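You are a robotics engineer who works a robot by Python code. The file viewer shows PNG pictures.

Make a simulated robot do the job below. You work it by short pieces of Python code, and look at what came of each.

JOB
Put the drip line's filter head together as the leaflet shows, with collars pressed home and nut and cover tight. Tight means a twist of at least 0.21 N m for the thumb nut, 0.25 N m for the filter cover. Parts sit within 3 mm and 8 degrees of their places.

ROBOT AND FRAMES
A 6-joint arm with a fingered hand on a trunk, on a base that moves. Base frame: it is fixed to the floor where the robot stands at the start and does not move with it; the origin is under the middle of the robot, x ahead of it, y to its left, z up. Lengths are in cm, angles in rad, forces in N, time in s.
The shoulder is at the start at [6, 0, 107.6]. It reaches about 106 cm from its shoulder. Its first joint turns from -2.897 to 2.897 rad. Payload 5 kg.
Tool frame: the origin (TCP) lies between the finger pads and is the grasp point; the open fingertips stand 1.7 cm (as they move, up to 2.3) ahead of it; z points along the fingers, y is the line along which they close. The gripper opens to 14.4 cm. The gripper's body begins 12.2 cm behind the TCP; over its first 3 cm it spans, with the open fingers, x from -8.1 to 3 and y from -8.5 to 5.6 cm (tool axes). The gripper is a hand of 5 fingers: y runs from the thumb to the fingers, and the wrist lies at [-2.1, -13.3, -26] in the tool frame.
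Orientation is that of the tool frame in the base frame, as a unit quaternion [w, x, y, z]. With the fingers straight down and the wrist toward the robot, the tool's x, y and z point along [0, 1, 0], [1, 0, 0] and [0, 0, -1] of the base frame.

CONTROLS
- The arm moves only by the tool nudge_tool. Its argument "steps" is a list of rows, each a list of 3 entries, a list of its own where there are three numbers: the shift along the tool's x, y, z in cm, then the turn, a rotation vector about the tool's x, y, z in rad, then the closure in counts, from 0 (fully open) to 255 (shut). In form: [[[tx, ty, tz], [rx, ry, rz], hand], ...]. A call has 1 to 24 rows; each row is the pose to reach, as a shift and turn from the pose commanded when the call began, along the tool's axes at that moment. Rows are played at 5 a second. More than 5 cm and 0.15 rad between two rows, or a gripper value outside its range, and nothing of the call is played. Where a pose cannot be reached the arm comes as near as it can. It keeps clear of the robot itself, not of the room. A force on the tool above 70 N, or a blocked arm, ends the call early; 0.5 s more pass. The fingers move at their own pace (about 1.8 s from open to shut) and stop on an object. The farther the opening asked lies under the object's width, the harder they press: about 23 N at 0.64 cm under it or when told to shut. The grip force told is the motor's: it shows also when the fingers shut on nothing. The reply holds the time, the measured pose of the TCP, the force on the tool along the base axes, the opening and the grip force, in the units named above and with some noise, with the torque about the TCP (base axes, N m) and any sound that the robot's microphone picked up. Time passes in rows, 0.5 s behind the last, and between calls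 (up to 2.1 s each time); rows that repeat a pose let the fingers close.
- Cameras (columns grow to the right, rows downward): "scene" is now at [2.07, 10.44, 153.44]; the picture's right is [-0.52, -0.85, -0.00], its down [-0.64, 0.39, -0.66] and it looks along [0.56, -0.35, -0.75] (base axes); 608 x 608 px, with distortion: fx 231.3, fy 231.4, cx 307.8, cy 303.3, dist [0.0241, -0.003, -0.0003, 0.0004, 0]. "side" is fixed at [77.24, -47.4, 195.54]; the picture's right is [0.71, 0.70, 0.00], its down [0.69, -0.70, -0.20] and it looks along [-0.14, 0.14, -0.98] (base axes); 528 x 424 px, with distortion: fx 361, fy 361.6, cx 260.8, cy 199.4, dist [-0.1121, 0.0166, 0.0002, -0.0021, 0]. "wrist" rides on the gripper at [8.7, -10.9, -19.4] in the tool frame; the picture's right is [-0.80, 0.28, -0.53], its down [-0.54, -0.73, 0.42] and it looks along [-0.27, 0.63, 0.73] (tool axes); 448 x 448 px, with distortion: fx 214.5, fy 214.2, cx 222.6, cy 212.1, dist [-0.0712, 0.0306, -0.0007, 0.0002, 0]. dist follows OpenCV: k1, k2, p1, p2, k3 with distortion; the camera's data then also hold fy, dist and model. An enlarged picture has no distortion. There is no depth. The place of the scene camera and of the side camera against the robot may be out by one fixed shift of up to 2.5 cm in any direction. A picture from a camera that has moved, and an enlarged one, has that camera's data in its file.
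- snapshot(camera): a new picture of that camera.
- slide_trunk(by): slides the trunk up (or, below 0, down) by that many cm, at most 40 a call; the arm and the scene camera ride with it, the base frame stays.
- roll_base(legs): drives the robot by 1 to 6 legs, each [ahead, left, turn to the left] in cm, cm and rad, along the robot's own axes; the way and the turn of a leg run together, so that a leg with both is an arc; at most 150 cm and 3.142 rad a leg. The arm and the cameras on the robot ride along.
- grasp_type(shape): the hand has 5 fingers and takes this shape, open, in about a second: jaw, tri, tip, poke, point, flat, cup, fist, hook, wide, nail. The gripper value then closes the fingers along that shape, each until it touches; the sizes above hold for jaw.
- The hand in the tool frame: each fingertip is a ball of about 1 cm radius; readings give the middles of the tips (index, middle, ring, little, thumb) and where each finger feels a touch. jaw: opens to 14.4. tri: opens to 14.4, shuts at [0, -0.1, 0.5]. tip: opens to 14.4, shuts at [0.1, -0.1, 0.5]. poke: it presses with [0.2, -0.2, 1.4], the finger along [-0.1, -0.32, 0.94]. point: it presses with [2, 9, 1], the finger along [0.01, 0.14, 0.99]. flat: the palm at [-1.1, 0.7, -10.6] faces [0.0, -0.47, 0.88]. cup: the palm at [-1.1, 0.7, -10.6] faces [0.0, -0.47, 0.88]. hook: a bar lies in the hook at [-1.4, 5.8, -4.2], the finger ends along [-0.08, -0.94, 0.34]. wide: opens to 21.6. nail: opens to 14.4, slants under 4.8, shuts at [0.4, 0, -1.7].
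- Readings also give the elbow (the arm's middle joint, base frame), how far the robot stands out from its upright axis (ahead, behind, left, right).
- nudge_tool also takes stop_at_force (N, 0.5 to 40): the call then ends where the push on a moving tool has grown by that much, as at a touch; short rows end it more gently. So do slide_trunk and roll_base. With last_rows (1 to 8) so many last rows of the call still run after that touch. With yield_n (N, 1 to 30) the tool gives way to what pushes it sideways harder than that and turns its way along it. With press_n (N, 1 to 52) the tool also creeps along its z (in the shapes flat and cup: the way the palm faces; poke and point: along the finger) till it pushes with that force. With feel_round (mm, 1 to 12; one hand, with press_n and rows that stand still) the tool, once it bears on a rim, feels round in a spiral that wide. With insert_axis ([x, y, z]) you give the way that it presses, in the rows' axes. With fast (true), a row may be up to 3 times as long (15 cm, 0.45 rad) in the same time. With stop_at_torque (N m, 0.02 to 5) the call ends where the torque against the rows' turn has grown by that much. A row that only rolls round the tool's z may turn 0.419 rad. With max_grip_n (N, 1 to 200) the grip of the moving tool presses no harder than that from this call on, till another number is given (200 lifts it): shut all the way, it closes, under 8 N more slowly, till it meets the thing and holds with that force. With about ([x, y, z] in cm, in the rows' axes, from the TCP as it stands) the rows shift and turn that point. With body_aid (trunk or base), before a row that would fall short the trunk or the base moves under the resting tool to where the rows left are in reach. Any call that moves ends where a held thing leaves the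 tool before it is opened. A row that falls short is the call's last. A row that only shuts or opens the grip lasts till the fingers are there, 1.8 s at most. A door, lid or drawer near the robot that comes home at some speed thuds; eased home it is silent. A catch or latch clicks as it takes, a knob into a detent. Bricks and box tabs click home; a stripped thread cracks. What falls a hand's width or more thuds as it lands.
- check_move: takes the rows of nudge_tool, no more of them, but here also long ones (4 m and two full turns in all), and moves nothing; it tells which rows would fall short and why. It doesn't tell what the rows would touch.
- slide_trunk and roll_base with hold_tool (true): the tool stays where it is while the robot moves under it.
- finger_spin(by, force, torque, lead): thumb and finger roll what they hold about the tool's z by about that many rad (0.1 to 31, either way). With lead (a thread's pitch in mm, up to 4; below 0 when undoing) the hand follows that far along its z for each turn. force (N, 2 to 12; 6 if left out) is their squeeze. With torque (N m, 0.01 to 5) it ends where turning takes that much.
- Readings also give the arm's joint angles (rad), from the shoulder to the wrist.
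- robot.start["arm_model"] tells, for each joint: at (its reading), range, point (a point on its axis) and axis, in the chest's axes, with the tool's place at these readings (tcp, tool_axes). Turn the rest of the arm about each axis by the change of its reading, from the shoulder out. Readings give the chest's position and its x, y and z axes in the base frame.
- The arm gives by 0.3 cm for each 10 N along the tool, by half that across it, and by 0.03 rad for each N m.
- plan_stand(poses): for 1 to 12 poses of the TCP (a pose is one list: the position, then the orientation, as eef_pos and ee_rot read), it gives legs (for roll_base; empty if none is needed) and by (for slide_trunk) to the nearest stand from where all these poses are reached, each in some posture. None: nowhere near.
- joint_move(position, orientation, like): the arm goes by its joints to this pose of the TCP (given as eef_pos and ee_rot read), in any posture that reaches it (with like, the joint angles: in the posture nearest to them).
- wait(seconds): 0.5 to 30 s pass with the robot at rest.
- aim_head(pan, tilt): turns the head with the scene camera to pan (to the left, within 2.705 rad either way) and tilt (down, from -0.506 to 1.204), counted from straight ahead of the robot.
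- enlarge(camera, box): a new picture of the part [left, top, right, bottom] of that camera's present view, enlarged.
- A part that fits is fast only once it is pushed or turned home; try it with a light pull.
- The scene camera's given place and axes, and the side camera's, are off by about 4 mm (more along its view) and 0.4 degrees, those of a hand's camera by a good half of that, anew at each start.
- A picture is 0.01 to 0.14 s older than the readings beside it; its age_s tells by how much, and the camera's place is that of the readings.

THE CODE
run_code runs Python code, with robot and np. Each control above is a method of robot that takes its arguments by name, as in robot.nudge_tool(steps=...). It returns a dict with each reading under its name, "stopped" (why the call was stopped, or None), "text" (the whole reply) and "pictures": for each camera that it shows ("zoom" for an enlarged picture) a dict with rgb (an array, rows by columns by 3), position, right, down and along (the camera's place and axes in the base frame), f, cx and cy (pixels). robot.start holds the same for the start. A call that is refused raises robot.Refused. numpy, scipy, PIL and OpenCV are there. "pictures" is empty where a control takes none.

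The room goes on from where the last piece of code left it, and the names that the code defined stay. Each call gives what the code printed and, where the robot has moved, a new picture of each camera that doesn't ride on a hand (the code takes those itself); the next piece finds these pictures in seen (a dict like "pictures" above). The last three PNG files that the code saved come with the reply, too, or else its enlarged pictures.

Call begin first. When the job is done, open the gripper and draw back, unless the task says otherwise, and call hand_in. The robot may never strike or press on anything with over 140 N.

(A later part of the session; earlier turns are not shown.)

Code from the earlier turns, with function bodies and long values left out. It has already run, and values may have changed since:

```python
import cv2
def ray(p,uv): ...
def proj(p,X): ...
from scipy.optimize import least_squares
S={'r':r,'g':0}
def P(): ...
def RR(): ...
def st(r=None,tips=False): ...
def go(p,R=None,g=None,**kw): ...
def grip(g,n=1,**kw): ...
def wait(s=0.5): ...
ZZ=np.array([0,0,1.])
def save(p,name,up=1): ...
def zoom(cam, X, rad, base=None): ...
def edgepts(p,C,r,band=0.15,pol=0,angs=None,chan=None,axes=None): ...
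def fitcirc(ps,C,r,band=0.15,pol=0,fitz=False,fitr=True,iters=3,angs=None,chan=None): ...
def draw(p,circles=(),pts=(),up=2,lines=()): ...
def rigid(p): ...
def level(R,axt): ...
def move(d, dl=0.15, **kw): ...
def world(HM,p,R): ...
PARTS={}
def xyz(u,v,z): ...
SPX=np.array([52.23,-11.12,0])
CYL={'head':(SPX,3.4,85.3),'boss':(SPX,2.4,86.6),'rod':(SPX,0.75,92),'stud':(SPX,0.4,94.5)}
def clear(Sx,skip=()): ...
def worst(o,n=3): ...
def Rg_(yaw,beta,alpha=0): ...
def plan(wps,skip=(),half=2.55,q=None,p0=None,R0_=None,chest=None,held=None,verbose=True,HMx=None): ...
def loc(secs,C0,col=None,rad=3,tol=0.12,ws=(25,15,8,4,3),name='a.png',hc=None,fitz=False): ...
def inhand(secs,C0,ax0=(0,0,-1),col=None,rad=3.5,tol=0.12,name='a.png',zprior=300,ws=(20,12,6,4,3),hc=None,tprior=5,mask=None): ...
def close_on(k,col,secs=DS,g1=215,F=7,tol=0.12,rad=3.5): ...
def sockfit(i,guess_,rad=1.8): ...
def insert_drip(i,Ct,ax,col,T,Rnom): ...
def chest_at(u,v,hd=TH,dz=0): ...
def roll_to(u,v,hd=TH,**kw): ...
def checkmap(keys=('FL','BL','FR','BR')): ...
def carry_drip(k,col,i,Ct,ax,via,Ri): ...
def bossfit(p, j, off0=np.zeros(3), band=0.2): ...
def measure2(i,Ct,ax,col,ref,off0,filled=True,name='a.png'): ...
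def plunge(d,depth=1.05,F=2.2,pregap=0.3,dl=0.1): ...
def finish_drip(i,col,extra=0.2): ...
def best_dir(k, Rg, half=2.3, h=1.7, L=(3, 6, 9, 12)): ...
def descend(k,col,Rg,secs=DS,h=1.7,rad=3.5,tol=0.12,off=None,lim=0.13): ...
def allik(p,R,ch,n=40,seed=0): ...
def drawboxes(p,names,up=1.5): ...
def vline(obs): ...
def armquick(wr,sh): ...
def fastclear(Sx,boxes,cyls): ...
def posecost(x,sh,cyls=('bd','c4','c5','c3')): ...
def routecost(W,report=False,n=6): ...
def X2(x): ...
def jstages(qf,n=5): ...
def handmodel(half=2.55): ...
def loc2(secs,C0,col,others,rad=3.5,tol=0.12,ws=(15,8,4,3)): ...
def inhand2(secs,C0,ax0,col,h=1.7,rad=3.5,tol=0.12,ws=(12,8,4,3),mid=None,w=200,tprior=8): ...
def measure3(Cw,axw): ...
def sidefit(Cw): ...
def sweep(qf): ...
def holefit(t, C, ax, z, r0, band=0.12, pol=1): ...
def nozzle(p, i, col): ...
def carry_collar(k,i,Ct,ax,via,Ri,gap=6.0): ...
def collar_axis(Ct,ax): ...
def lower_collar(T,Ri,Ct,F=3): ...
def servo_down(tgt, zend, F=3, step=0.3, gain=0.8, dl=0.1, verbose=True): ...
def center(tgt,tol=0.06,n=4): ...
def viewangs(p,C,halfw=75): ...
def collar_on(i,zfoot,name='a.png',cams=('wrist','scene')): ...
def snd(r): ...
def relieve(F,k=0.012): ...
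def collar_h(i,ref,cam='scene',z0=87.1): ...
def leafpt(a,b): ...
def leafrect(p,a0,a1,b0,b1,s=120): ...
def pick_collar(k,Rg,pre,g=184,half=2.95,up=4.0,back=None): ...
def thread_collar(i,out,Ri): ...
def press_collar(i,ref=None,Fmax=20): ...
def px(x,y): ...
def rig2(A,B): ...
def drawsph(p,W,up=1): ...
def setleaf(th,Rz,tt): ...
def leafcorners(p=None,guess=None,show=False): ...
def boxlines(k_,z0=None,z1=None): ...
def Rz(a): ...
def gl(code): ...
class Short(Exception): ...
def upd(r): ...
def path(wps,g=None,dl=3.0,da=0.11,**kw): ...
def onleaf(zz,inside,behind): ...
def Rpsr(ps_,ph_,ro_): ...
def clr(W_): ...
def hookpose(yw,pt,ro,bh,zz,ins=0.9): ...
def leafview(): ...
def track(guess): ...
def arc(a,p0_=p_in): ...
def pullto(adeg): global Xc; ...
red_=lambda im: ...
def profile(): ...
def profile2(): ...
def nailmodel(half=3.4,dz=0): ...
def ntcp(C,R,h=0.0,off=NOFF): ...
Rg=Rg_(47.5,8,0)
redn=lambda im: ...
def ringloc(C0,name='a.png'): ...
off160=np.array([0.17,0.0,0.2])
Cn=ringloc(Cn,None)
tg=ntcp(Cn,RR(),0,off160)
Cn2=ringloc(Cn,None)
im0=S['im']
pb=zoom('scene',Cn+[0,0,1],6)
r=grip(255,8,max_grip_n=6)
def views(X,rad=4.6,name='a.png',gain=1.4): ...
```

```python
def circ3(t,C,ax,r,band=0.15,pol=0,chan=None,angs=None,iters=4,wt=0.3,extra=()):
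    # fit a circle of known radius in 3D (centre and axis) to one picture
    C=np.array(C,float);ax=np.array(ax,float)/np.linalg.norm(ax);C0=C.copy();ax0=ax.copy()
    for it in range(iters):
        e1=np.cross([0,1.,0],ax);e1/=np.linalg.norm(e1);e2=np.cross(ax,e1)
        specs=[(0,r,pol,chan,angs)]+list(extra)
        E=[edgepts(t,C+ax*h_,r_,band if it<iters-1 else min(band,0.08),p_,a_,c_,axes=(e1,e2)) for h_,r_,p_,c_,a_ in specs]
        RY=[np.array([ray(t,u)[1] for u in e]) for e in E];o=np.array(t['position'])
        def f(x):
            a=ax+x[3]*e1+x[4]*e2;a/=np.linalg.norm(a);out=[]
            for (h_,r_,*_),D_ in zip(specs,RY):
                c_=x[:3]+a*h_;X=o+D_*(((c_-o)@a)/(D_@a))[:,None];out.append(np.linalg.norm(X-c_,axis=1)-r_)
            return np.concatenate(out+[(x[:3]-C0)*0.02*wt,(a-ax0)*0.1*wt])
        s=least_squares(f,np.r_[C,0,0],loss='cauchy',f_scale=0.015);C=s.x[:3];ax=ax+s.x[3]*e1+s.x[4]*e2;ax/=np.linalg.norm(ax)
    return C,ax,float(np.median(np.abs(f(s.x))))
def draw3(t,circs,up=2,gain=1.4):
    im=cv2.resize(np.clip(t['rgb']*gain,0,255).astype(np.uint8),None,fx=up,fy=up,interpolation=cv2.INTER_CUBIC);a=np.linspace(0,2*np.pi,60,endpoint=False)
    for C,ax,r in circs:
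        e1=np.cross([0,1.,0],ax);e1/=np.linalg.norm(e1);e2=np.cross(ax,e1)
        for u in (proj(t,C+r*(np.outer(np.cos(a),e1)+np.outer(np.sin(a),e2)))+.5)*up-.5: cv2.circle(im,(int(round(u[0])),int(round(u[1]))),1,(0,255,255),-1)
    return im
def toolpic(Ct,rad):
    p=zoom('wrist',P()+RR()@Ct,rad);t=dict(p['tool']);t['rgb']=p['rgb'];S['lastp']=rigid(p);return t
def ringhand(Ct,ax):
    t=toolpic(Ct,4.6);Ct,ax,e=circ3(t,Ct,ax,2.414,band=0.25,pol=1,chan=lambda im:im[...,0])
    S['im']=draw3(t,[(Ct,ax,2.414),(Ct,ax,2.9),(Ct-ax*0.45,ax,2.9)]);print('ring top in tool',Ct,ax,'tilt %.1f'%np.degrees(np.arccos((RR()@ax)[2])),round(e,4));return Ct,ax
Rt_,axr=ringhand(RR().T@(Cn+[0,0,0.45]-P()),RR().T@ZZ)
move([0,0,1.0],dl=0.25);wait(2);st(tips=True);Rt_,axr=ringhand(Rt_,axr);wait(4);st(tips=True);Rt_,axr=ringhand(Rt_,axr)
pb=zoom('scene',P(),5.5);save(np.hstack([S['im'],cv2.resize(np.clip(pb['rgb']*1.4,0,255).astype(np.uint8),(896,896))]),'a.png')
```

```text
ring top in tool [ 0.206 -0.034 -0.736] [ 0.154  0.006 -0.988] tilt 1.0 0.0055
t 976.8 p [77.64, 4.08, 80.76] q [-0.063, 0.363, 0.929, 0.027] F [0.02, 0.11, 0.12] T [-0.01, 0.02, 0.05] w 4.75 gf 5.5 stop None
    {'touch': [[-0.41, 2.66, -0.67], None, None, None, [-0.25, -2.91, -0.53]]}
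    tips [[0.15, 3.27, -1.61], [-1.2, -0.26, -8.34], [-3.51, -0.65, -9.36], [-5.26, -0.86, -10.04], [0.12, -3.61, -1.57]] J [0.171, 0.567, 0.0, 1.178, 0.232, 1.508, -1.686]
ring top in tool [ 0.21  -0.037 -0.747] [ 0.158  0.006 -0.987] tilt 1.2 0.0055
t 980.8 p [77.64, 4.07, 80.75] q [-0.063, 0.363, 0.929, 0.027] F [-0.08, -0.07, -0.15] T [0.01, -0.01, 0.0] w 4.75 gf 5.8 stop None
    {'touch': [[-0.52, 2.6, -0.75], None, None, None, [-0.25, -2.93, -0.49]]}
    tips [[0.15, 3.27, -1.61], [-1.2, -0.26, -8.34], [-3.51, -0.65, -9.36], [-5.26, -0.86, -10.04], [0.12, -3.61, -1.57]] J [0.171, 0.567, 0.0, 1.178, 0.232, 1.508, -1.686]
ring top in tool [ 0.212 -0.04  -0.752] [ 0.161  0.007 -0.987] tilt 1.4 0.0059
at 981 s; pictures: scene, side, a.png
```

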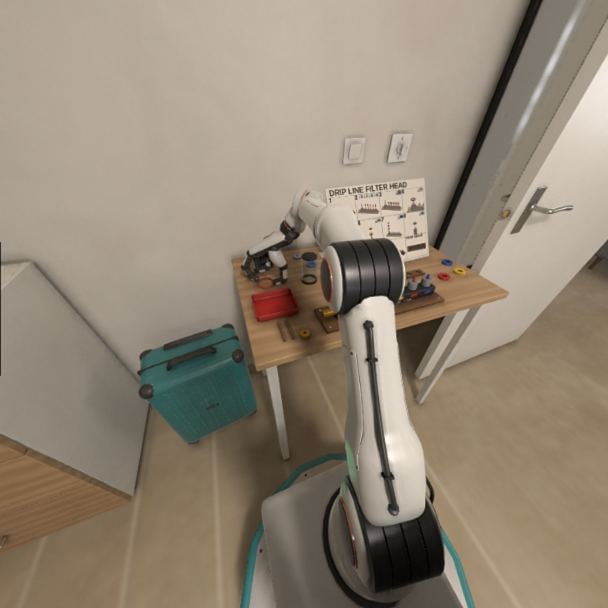

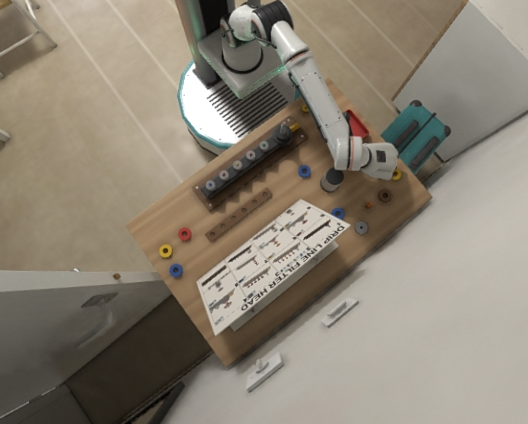

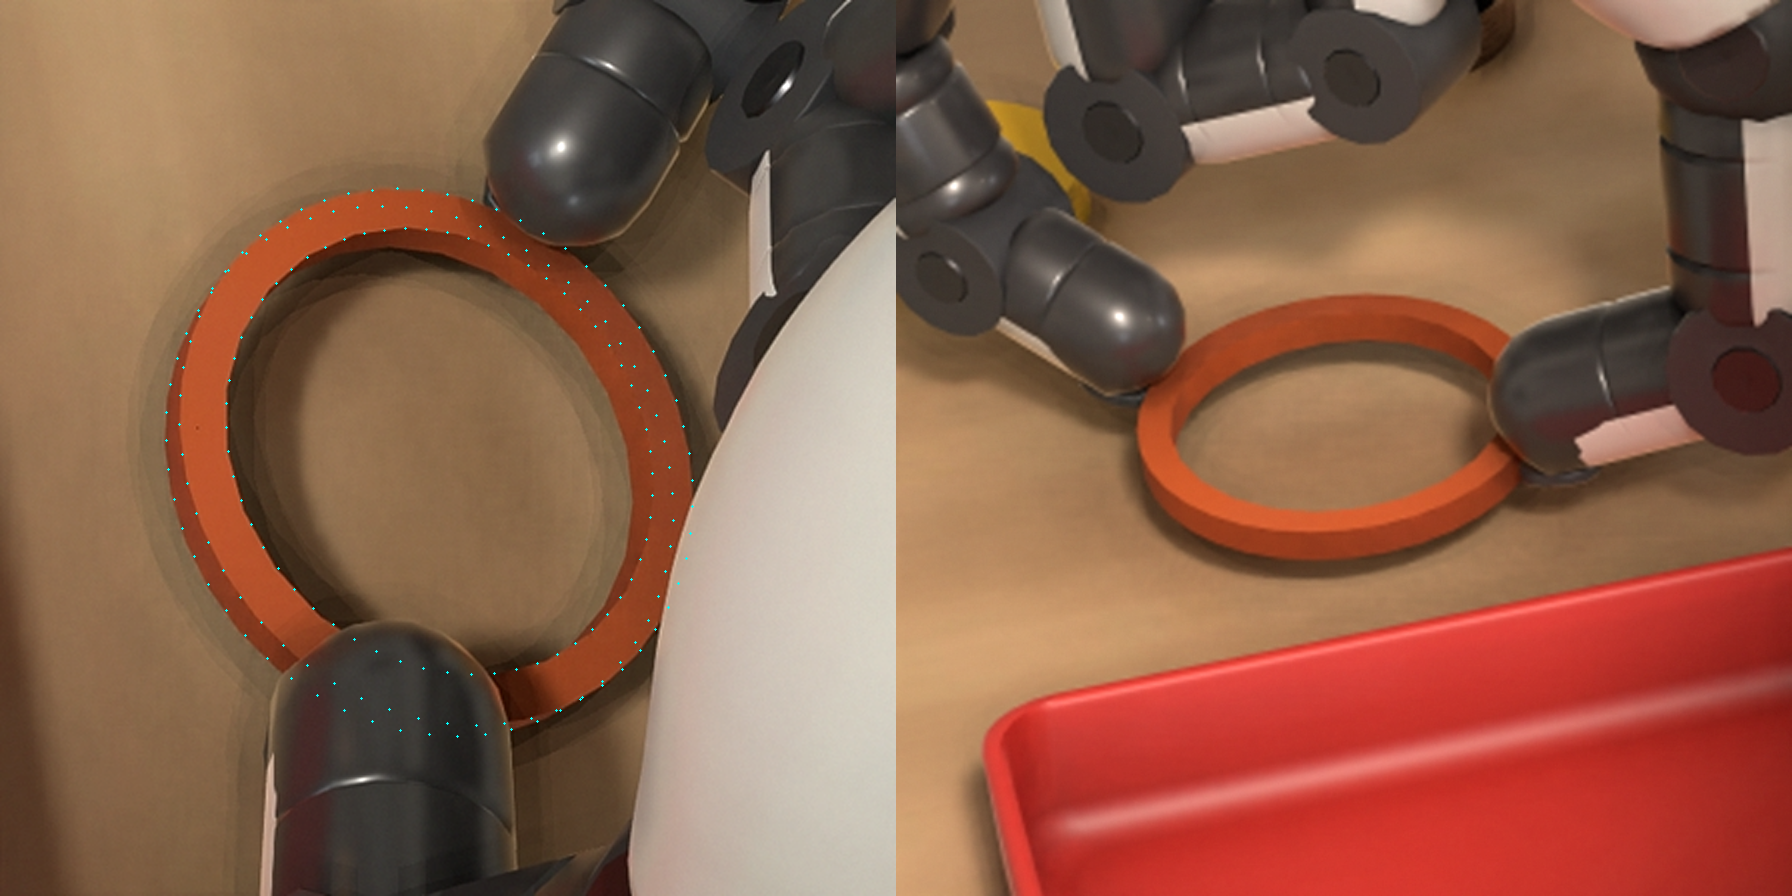

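```python
CYL.pop('oring',None);HN=nailmodel(3.45)
def over(X,R,Ct): return np.array(X,float)-R@Ct
Ri=level(Rg,axr);Xs=lambda z:np.r_[SPX[:2],z]
wp=[(P()+xyz(-1,0,7),Rg),(P()+xyz(-6,0,17),Rg),(over(Xs(99),Ri,Rt_),Ri),(over(Xs(96),Ri,Rt_),Ri)]
ok=plan(wp,HMx=np.vstack([HN,[np.r_[Rt_,0.5]]]),skip=('table',))
if ok:
    path(wp,dl=1.5);wait(.5);st();Rt_,axr=ringhand(Rt_,axr);print('ring centre',P()+RR()@Rt_)
    views(Xs(93),5.5,gain=1.3)
```

```text
0 ok  err 0.0 step 0.04 J6 1.54 marg 1.03 hand [('tray', 2.3), ('table', 3.1), ('y1', 4.6)] arm [('leaflet', 10.8), ('stud', 10.9)] [ 0.17  0.53  1.06  0.14  1.67 -1.66]
1 ok  err 0.0 step 0.04 J6 1.70 marg 0.96 hand [('cover', 6.7), ('tray', 7.9), ('table', 10.0)] arm [('leaflet', 14.6), ('stud', 14.9)] [ 0.19  0.41  1.    0.03  1.88 -1.65]
2 ok  err 0.0 step 0.06 J6 1.89 marg 0.64 hand [('stud', 4.0), ('rod', 6.5), ('d0n', 11.0)] arm [('stud', 20.5), ('table', 22.1)] [ 0.64  0.14  1.35 -0.12  2.22 -2.24]
3 ok  err 0.0 step 0.05 J6 2.13 marg 0.69 hand [('stud', 1.0), ('rod', 3.5), ('d0n', 8.3)] arm [('stud', 22.8), ('table', 24.7)] [ 0.64  0.13  1.44 -0.07  2.13 -2.23]
t 988.6 p [52.37, -11.36, 95.44] q [-0.075, 0.359, 0.93, 0.033] F [0.23, -0.16, 0.31] T [0.02, 0.01, -0.02] w 4.75 gf 5.9 stop None
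    {'touch': [[-0.42, 2.76, -0.67], None, None, None, [-0.42, -2.93, -0.48]]}
ring top in tool [ 0.132  0.075 -0.358] [ 0.117  0.004 -0.993] tilt 2.7 0.0129
ring centre [ 52.365 -11.258  95.815]
at 989 s; pictures: scene, side, a.png
```

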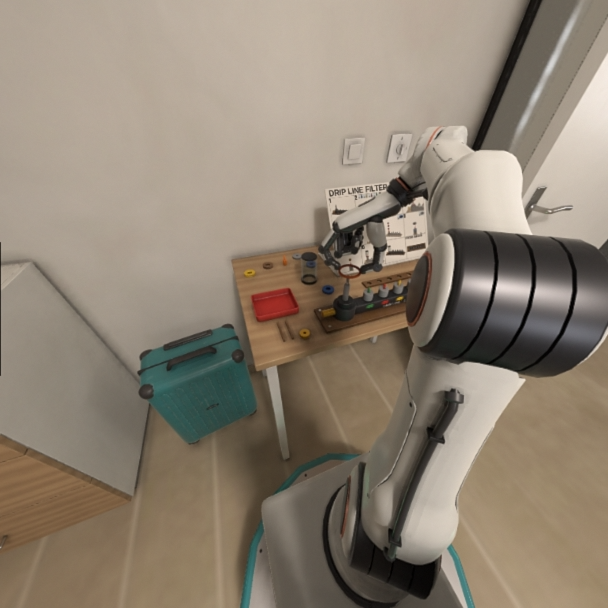

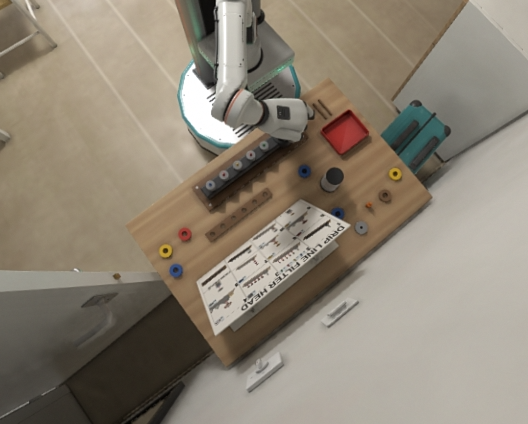

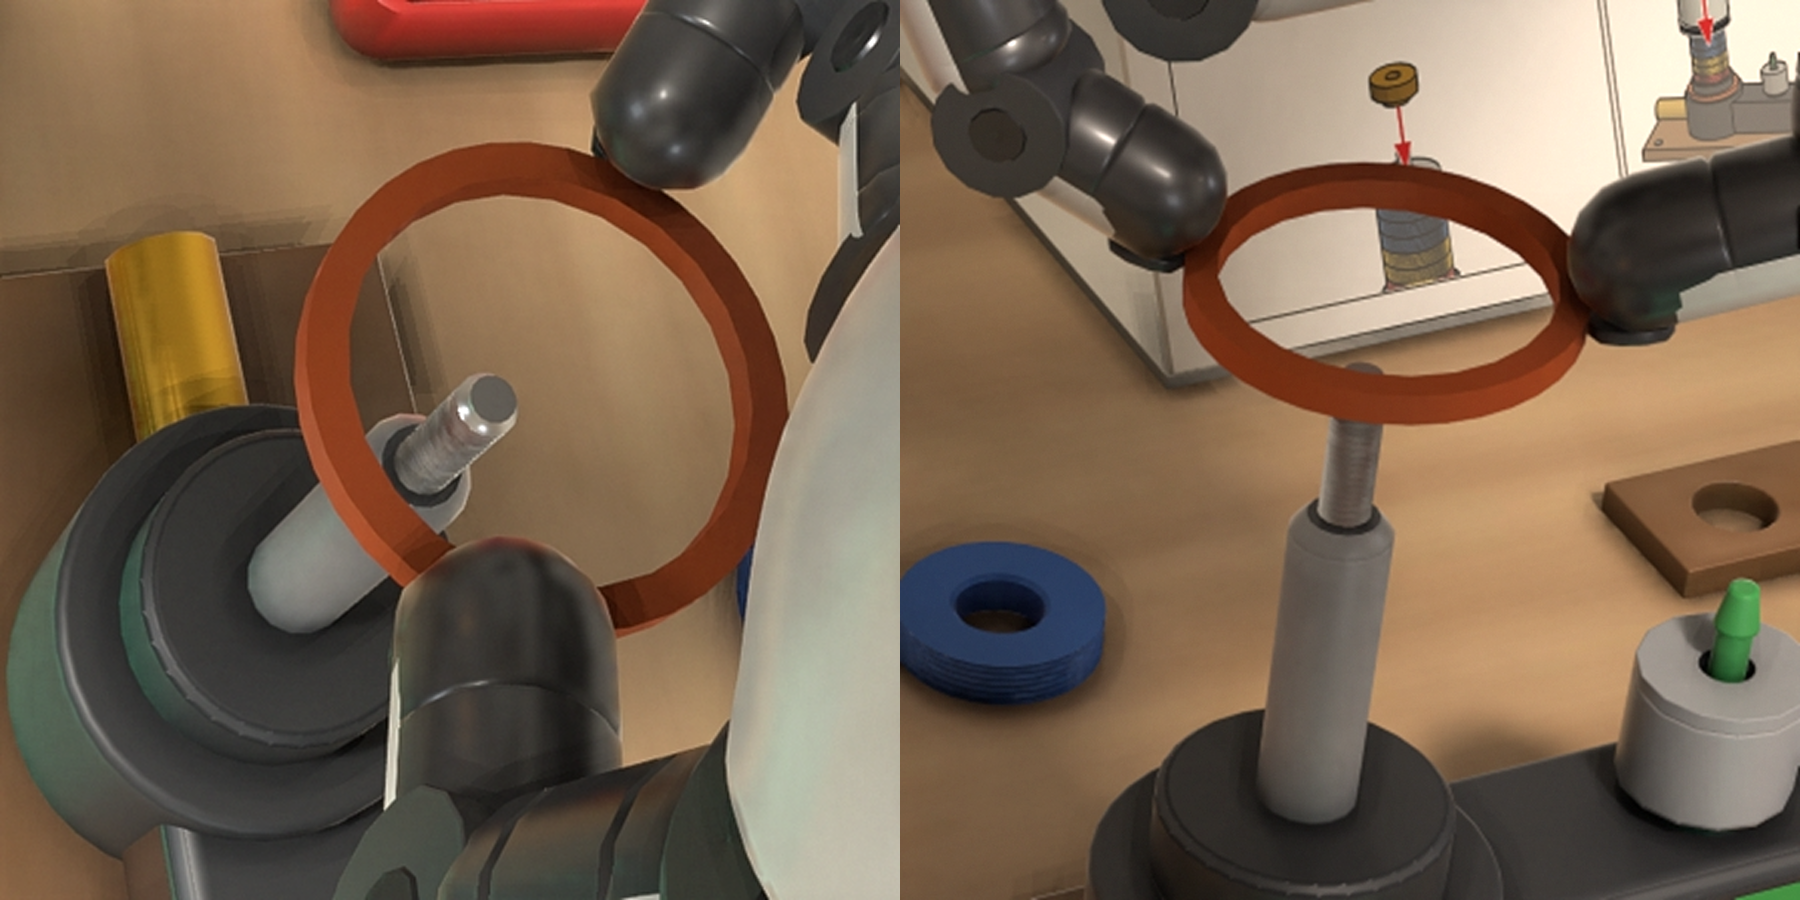

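```python
def annfit(ts,C,ax,ro,ri,h,chan,band=0.2,iters=5,wt=0.3,fixax=False,fixh=False,inner=True,minw=0.3):
    # C: centre of the bottom face; silhouette arcs of an annulus, by a colour channel that is high on the part
    ts=ts if isinstance(ts,list) else [ts]
    C=np.array(C,float);ax=np.array(ax,float)/np.linalg.norm(ax);C0=C.copy();ax0=ax.copy()
    for it in range(iters):
        e1=np.cross([0,1.,0],ax);e1/=np.linalg.norm(e1);e2=np.cross(ax,e1);D_=[]
        for t in ts:
            v=np.array(t['position'])-C;a0=np.degrees(np.arctan2(v@e2,v@e1));near=a0+np.arange(-84,85,4);far=near+180
            specs=[(0,ro,-1,near),(h,ro,-1,far)]
            if inner:
                sh=h*np.hypot(v@e1,v@e2)/abs(v@ax)
                if sh<1.6*ri:
                    lim=np.degrees(np.arccos(sh/2/ri))-6;aa=np.arange(-lim,lim,6);specs+=[(h,ri,1,a0+aa),(0,ri,1,a0+180+aa)]
            for h_,r_,p_,a_ in specs:
                e=edgepts(t,C+ax*h_,r_,band if it<iters-2 else min(band,0.1),p_,a_,chan,axes=(e1,e2))
                if len(e): D_.append((np.array(t['position']),np.array([ray(t,u)[1] for u in e]),h_,r_))
        def f(x):
            a=ax+x[3]*e1+x[4]*e2;a/=np.linalg.norm(a);out=[]
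            for o,D,h_,r_ in D_:
                c_=x[:3]+a*h_;X=o+D*(((c_-o)@a)/(D@a))[:,None];out.append(np.linalg.norm(X-c_,axis=1)-r_)
            S['n']=sum(len(o_) for o_ in out)
            return np.concatenate(out+[(x[:3]-C0)*0.02*wt,(a-ax0)*(30 if fixax else 0.1*wt),[(x[:3]-C0)@ax0*(30 if fixh else 0)]])
        s=least_squares(f,np.r_[C,0,0],loss=lambda z:np.vstack([np.where(np.arange(len(z))<len(z)-7,np.log1p(z),z),np.where(np.arange(len(z))<len(z)-7,1/(1+z),1),np.where(np.arange(len(z))<len(z)-7,-1/(1+z)**2,0)]),f_scale=0.02)
        C=s.x[:3];ax=ax+s.x[3]*e1+s.x[4]*e2;ax/=np.linalg.norm(ax)
    rr=f(np.r_[C,0,0])[:-7];return C,ax,(round(float(np.median(np.abs(rr))),3),len(rr),round(float((np.abs(rr)<0.04).mean()),2))
RING=(2.89,2.41,0.45)
def annhand(Cb,ax,dims,chan,rad=None,**kw):
    ro,ri,h=dims;t=toolpic(Cb+ax*h/2,rad or ro*1.6);Cb,ax,e=annfit(t,Cb,ax,ro,ri,h,chan,**kw)
    S['im']=draw3(t,[(Cb,ax,ro),(Cb+ax*h,ax,ro),(Cb+ax*h,ax,ri)]);S['e']=e;print('bottom in tool',Cb,ax,'tilt %.1f'%np.degrees(np.arccos(min(1,(RR()@ax)[2]))),e);return Cb,ax
axr=np.array([0.161,0.007,-0.987]);Rb_=np.array([0.212,-0.04,-0.752])-axr*0.45
Rb_,axr=annhand(Rb_,axr,RING,redn);im0=S['im']
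pw=rigid(zoom('wrist',Xs(89),5.5));pb=zoom('scene',Xs(89.5),6.5)
SPM=[(Xs(85.15),3.25),(Xs(85.15),2.35),(Xs(86.45),2.3),(Xs(86.45),0.78),(Xs(91.65),0.78),(Xs(94.4),0.39)]
br=lambda p_,g_=1.8:dict(p_,rgb=np.clip(p_['rgb']*g_,0,255).astype(np.uint8))
save(im0,'b.png');save(np.hstack([cv2.resize(draw(br(pw),SPM,up=2.2),(985,985)),cv2.resize(draw(br(pb),SPM,up=1.62),(985,985))]),'a.png')
```

```text
bottom in tool [ 0.132 -0.066 -0.285] [ 0.208  0.006 -0.978] tilt 2.6 (0.01, 119, 0.92)
at 989 s; pictures: b.png, a.png
```

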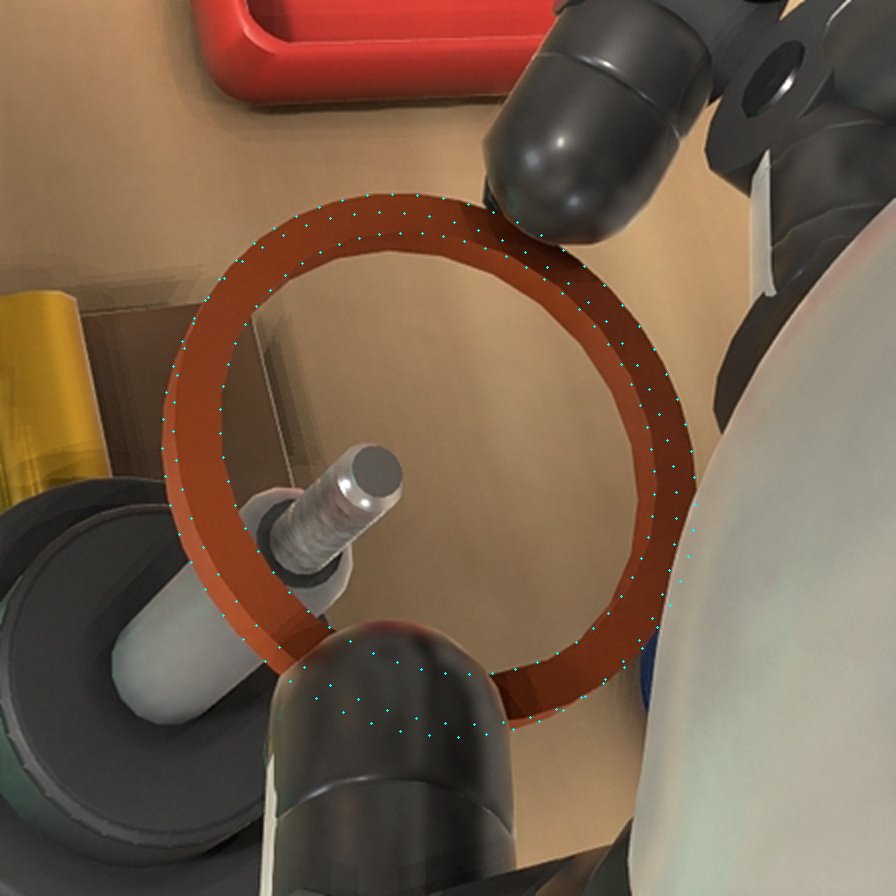

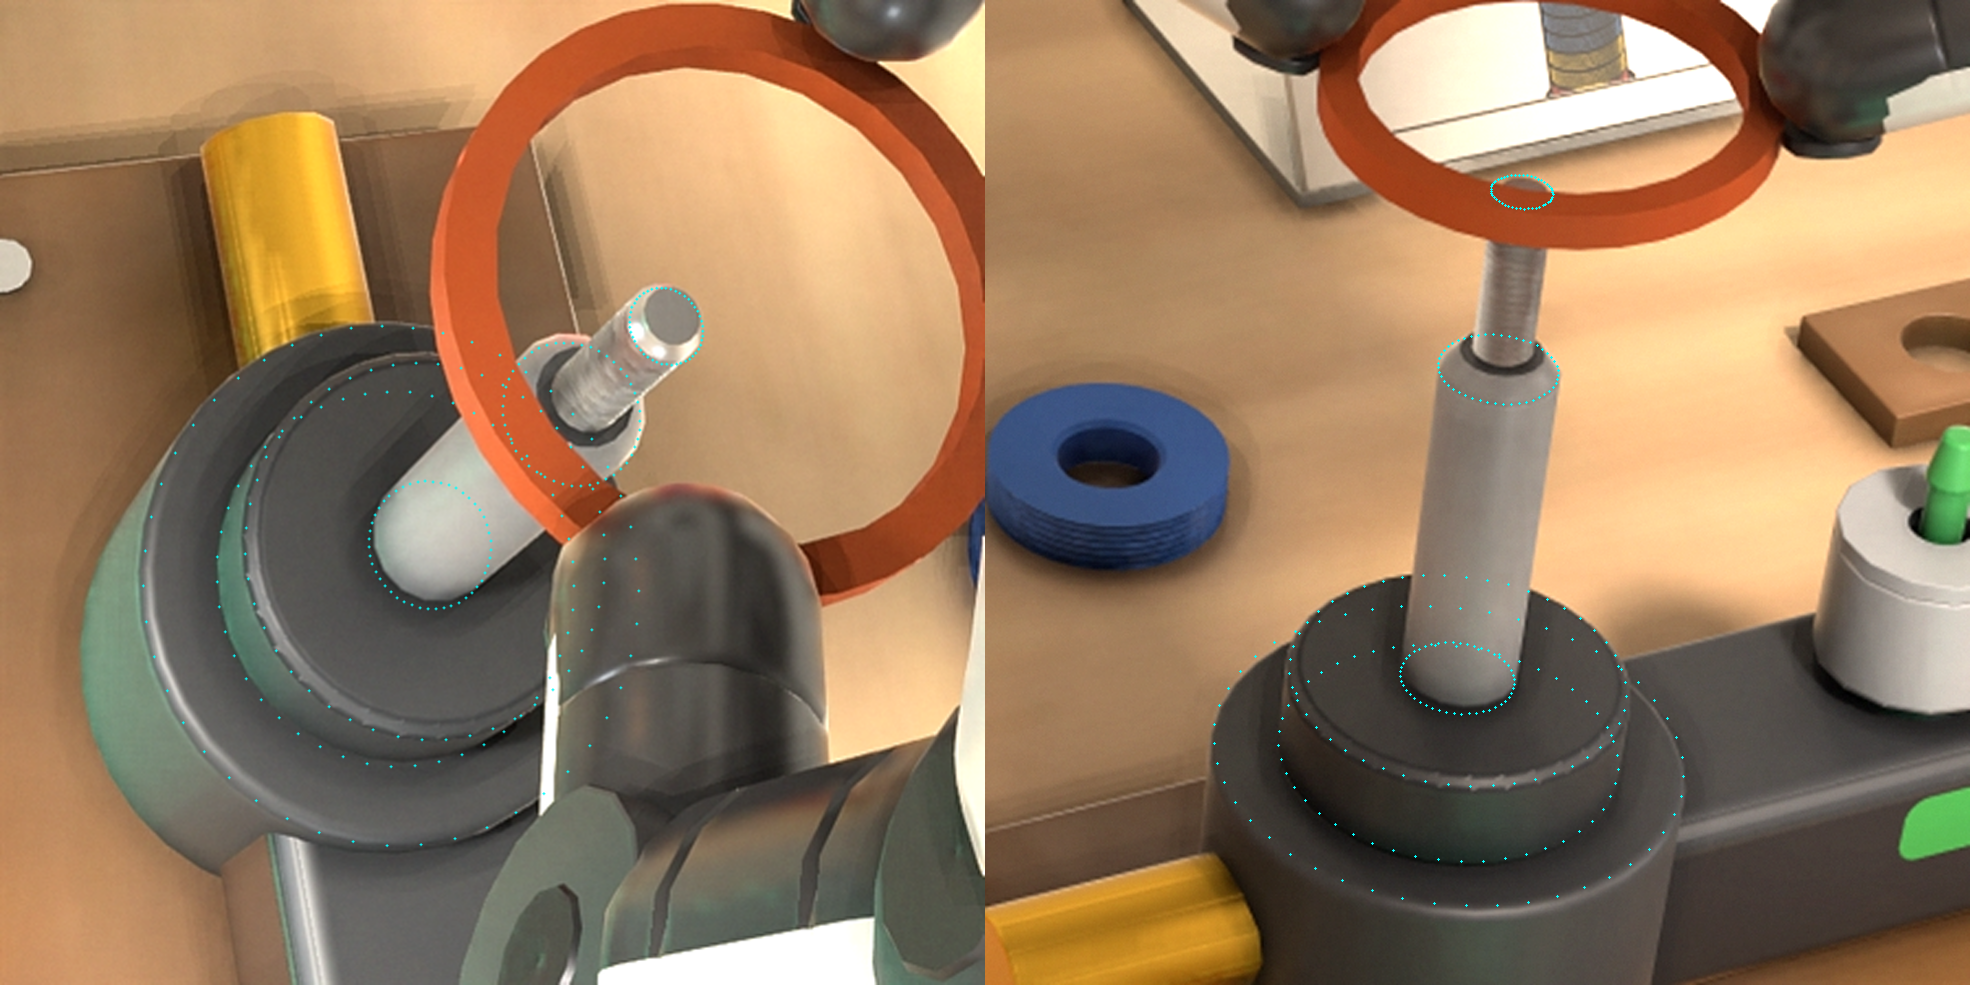

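```python
Ri=level(RR(),axr);wp=[(over(Xs(92),Ri,Rb_),Ri),(over(Xs(87.0),Ri,Rb_),Ri)]
print(worst(clear(world(HN,over(Xs(85.4),Ri,Rb_),Ri)),8))
r=path(wp,dl=0.7,stop_at_force=3);wait(.5);print('centre',center(wp[-1][0],tol=0.06));wait(.5);st()
def bosspos():
    pw=S['lastp'];v=pw['position']-Xs(86.45);a0=np.degrees(np.arctan2(v[1],v[0]))
    C,r_,e=fitcirc([pw],Xs(86.45),0.745,band=0.2,pol=-1,fitr=False,angs=a0+np.arange(-80,81,5));print('rod foot off',(C-Xs(86.45))[:2],round(e,3));return C
Rb_,axr=annhand(Rb_,axr,RING,redn);Cw=P()+RR()@Rb_;B_=bosspos();print('ring-boss',Cw-B_)
pb=zoom('scene',Xs(86.6),4.5);Cs_,as_,e=annfit(pb,Cw,RR()@axr,*RING,redn,fixh=True);v=pb['position']-Xs(86.45);a0=np.degrees(np.arctan2(v[1],v[0]))
Bs,_,e2=fitcirc([pb],Xs(86.45),0.745,band=0.2,pol=-1,fitr=False,angs=a0+np.arange(-80,81,5));print('scene ring-boss',Cs_-Bs,e,e2)
save(np.hstack([S['im'],cv2.resize(draw3(pb,[(Cs_,as_,2.89),(Bs,ZZ,0.745)],gain=1.6),(896,896))]),'a.png')
```

```text
[('boss', -0.1), ('head', 0.5), ('rod', 0.6), ('stud', 0.8), ('bar', 1.2), ('k0', 1.3), ('d0n', 1.9), ('d0', 2.1)]
centre [0.003 0.017]
t 994.5 p [52.32, -11.1, 86.54] q [-0.095, 0.358, 0.928, 0.038] F [0.19, -0.1, -0.64] T [0.0, -0.02, -0.02] w 4.75 gf 5.7 stop None
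    {'touch': [[-0.45, 2.65, -0.69], None, None, None, [-0.43, -2.88, -0.53]]}
bottom in tool [ 0.214 -0.177 -0.453] [ 0.21   0.014 -0.978] tilt 0.8 (0.014, 99, 0.71)
rod foot off [-0.062  0.078] 0.007
ring-boss [-0.055 -0.111  0.576]
scene ring-boss [-0.263  0.334  0.574] (0.01, 108, 0.81) 0.006078051803912965
at 994 s; pictures: scene, side, a.png
```

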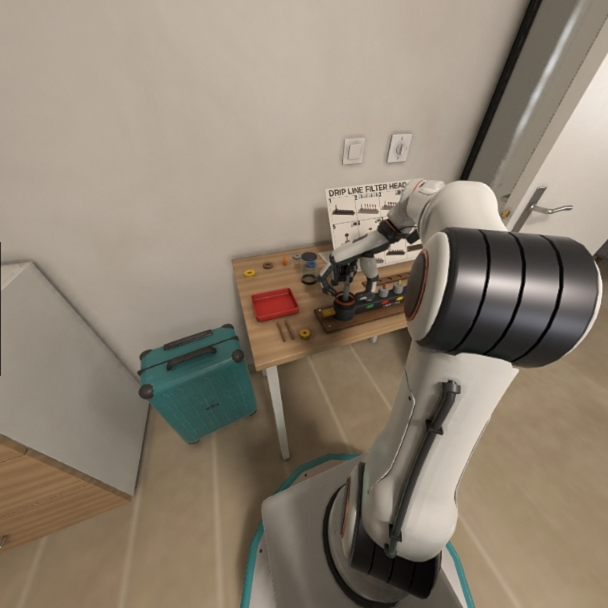

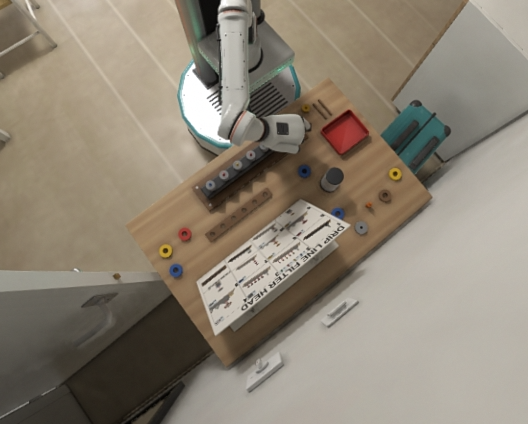

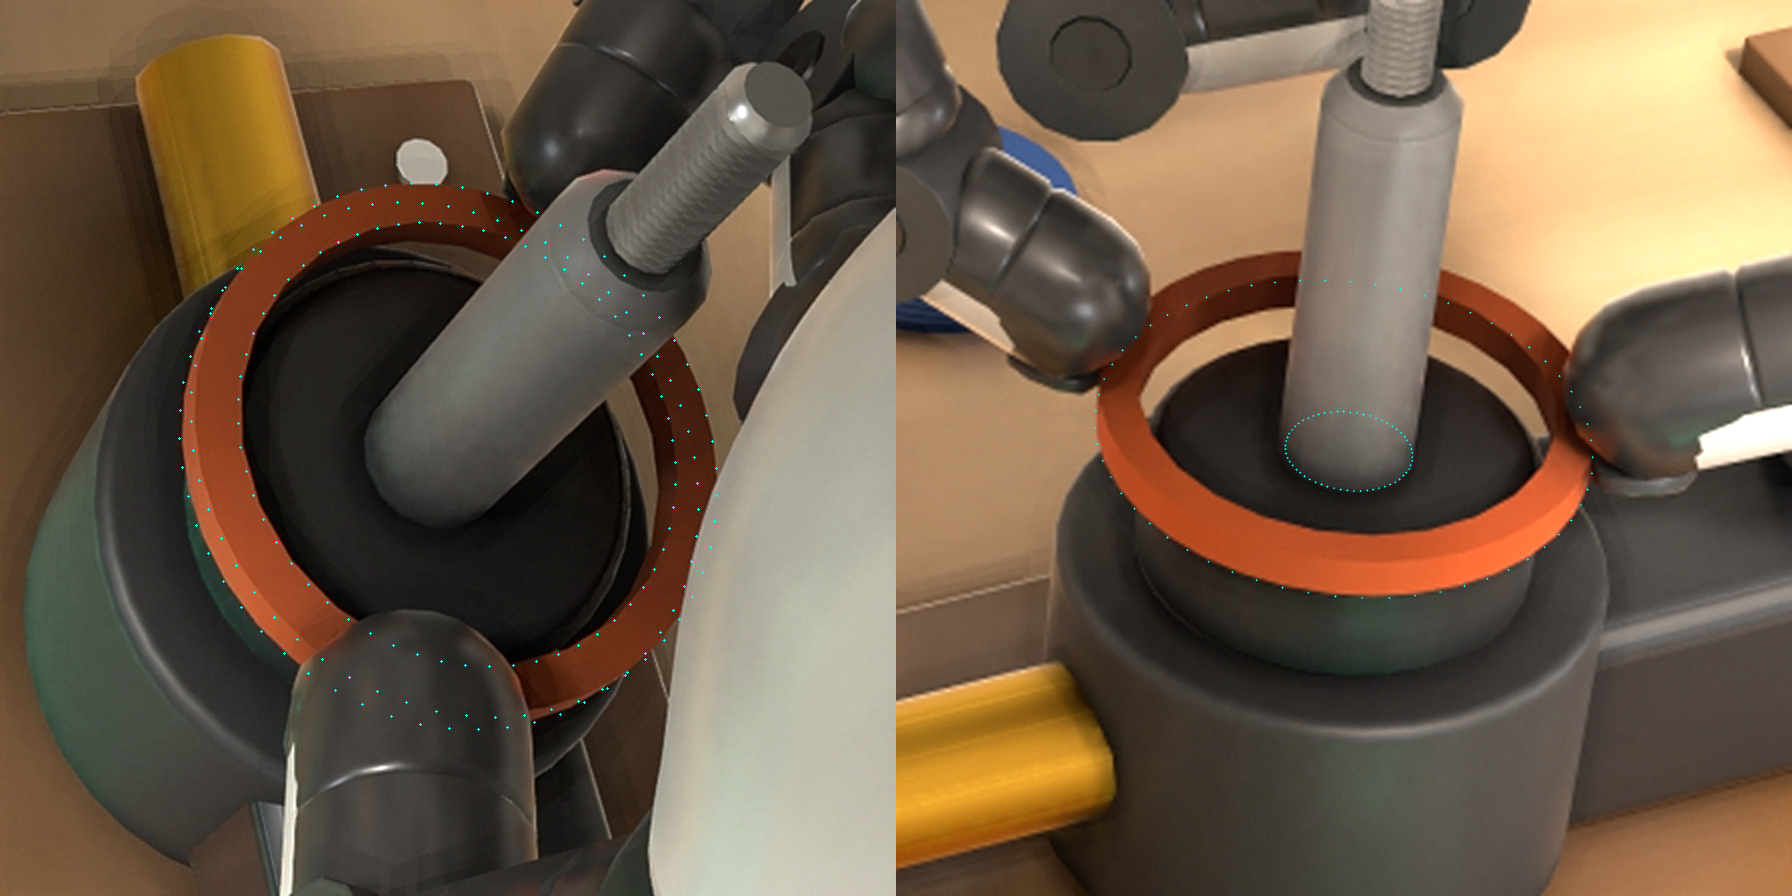

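```python
from scipy.ndimage import gaussian_filter1d
def latdir(p,X):
    v=(np.array(X)-p['position'])[:2];v/=np.linalg.norm(v);return np.array([-v[1],v[0],0])
def rodlat(p,zs,r,band=0.25,X0=None,chan=None):
    X0=SPX if X0 is None else X0;l=latdir(p,X0);g=cv2.GaussianBlur(p['rgb'].astype(np.float32),(0,0),0.8);out=[]
    for z in zs:
        e=[]
        for sg in (-1,1):
            ss=sg*r+np.linspace(-band,band,51);uv=proj(p,np.r_[X0[:2],z]+np.outer(ss,l)).astype(np.float32)
            v=cv2.remap(g,uv[None,:,0],uv[None,:,1],cv2.INTER_LINEAR)[0];dv=np.linalg.norm(gaussian_filter1d(v,1.5,axis=0,order=1),axis=1);e.append(ss[dv.argmax()])
        out.append([(e[0]+e[1])/2,(e[1]-e[0])/2])
    out=np.array(out);ok=np.abs(out[:,1]-np.median(out[:,1]))<0.03
    return np.median(out[ok,0]),np.median(out[ok,1]),out[ok,0].std(),l
def offs2(Cb,ax,dims,chan,zs=np.arange(86.8,89.5,0.2),r=0.75,rad=None):
    ro,ri,h=dims;Cw=P()+RR()@Cb;rad=rad or ro*1.6;A=[];b=[];ims=[]
    for cam in ('wrist','scene'):
        p=zoom(cam,Cw+[0,0,h/2],rad);p=rigid(p) if cam=='wrist' else p
        C_,a_,e=annfit(p,Cw,RR()@ax,ro,ri,h,chan,wt=1.0);m,hw,sd,l=rodlat(p,zs,r)
        d=(C_-SPX)@l-m;A.append(l[:2]);b.append(d);print(' ',cam,'lateral %.3f'%d,'dir',l[:2].round(2),'rod %.3f hw %.3f sd %.3f'%(m,hw,sd),'tilt',a_[:2].round(3),e)
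        ims.append(cv2.resize(draw3(p,[(C_,a_,ro),(C_+a_*h,a_,ri)]+[(np.r_[SPX[:2],z]+m*l,ZZ,hw) for z in (zs[0],zs[-1])],gain=1.5),(900,900)))
    S['im']=np.hstack(ims);return np.array(A),np.array(b)
Rb_=np.array([0.14,-0.07,-0.29])
A_,b_=offs2(Rb_,axr,RING,redn);print('solve',np.linalg.solve(A_,b_));save(S['im'],'a.png')
```

```text
wrist lateral -0.055 dir [-0.42  0.91] rod 0.075 hw 0.805 sd 0.002 tilt [0.005 0.014] (0.015, 99, 0.71)
  scene lateral 0.056 dir [0.63 0.78] rod 0.000 hw 0.790 sd 0.005 tilt [-0.017  0.012] (0.01, 109, 0.8)
solve [ 0.104 -0.012]
at 994 s; pictures: a.png
```

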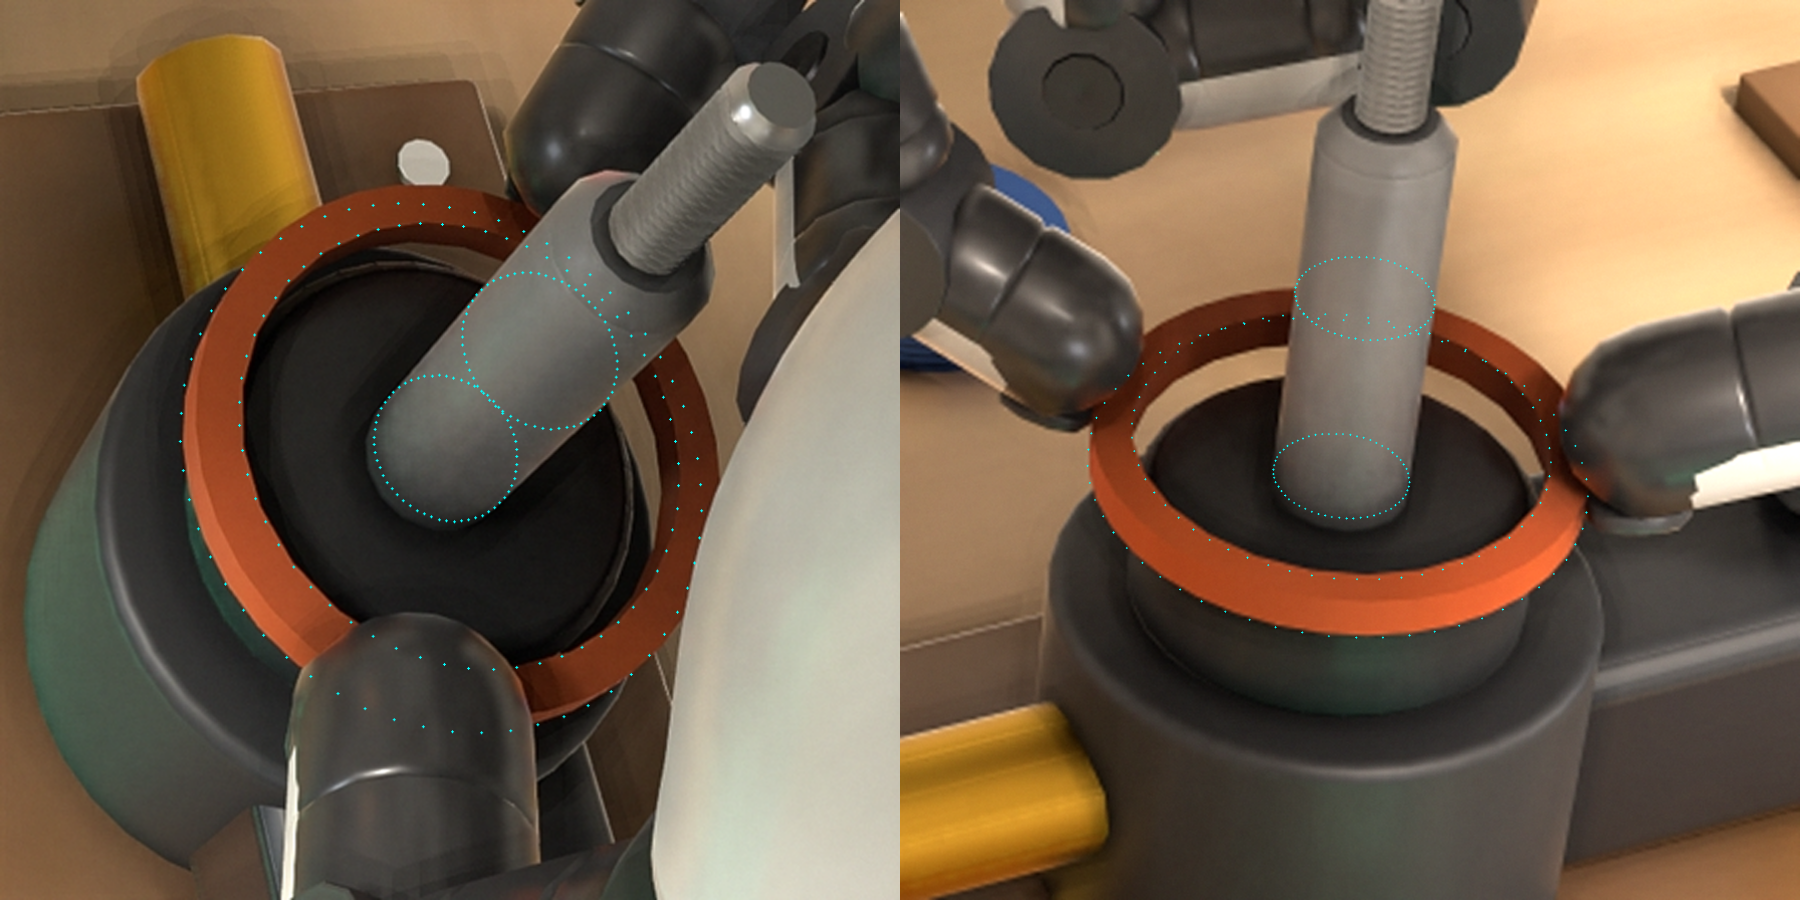

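```python
d=np.linalg.solve(A_,b_);tgt=np.r_[P()[:2]-d,0];zT=lambda zb,Cb:zb-(RR()@Cb)[2]
print(center(tgt,tol=0.05));wait(.5)
s_=servo_down(tgt,zT(86.05,Rb_),F=2.5,step=0.25);wait(.5);st()
print('ring bottom by the hand',(P()+RR()@Rb_)[2]);views(Xs(86.4),4.6,gain=1.5)
```

```text
[ 0.014 -0.112]
   z 86.18 xy [0.05 0.06] F [1.0, 0.5, -0.6] 
   z 85.97 xy [-0.02 -0.07] F [0.0, 0.6, -0.1] 
   z 85.76 xy [-0.05  0.06] F [0.1, 0.6, 0.3] 
t 1000.9 p [52.17, -11.03, 85.77] q [-0.095, 0.358, 0.928, 0.038] F [-0.11, 0.26, -0.57] T [-0.01, 0.03, -0.01] w 4.75 gf 6.4 stop None
    {'touch': [[-0.53, 2.62, -0.74], None, None, None, [-0.41, -2.94, -0.58]]}
ring bottom by the hand 86.08225041182536
at 1001 s; pictures: scene, side, a.png
```

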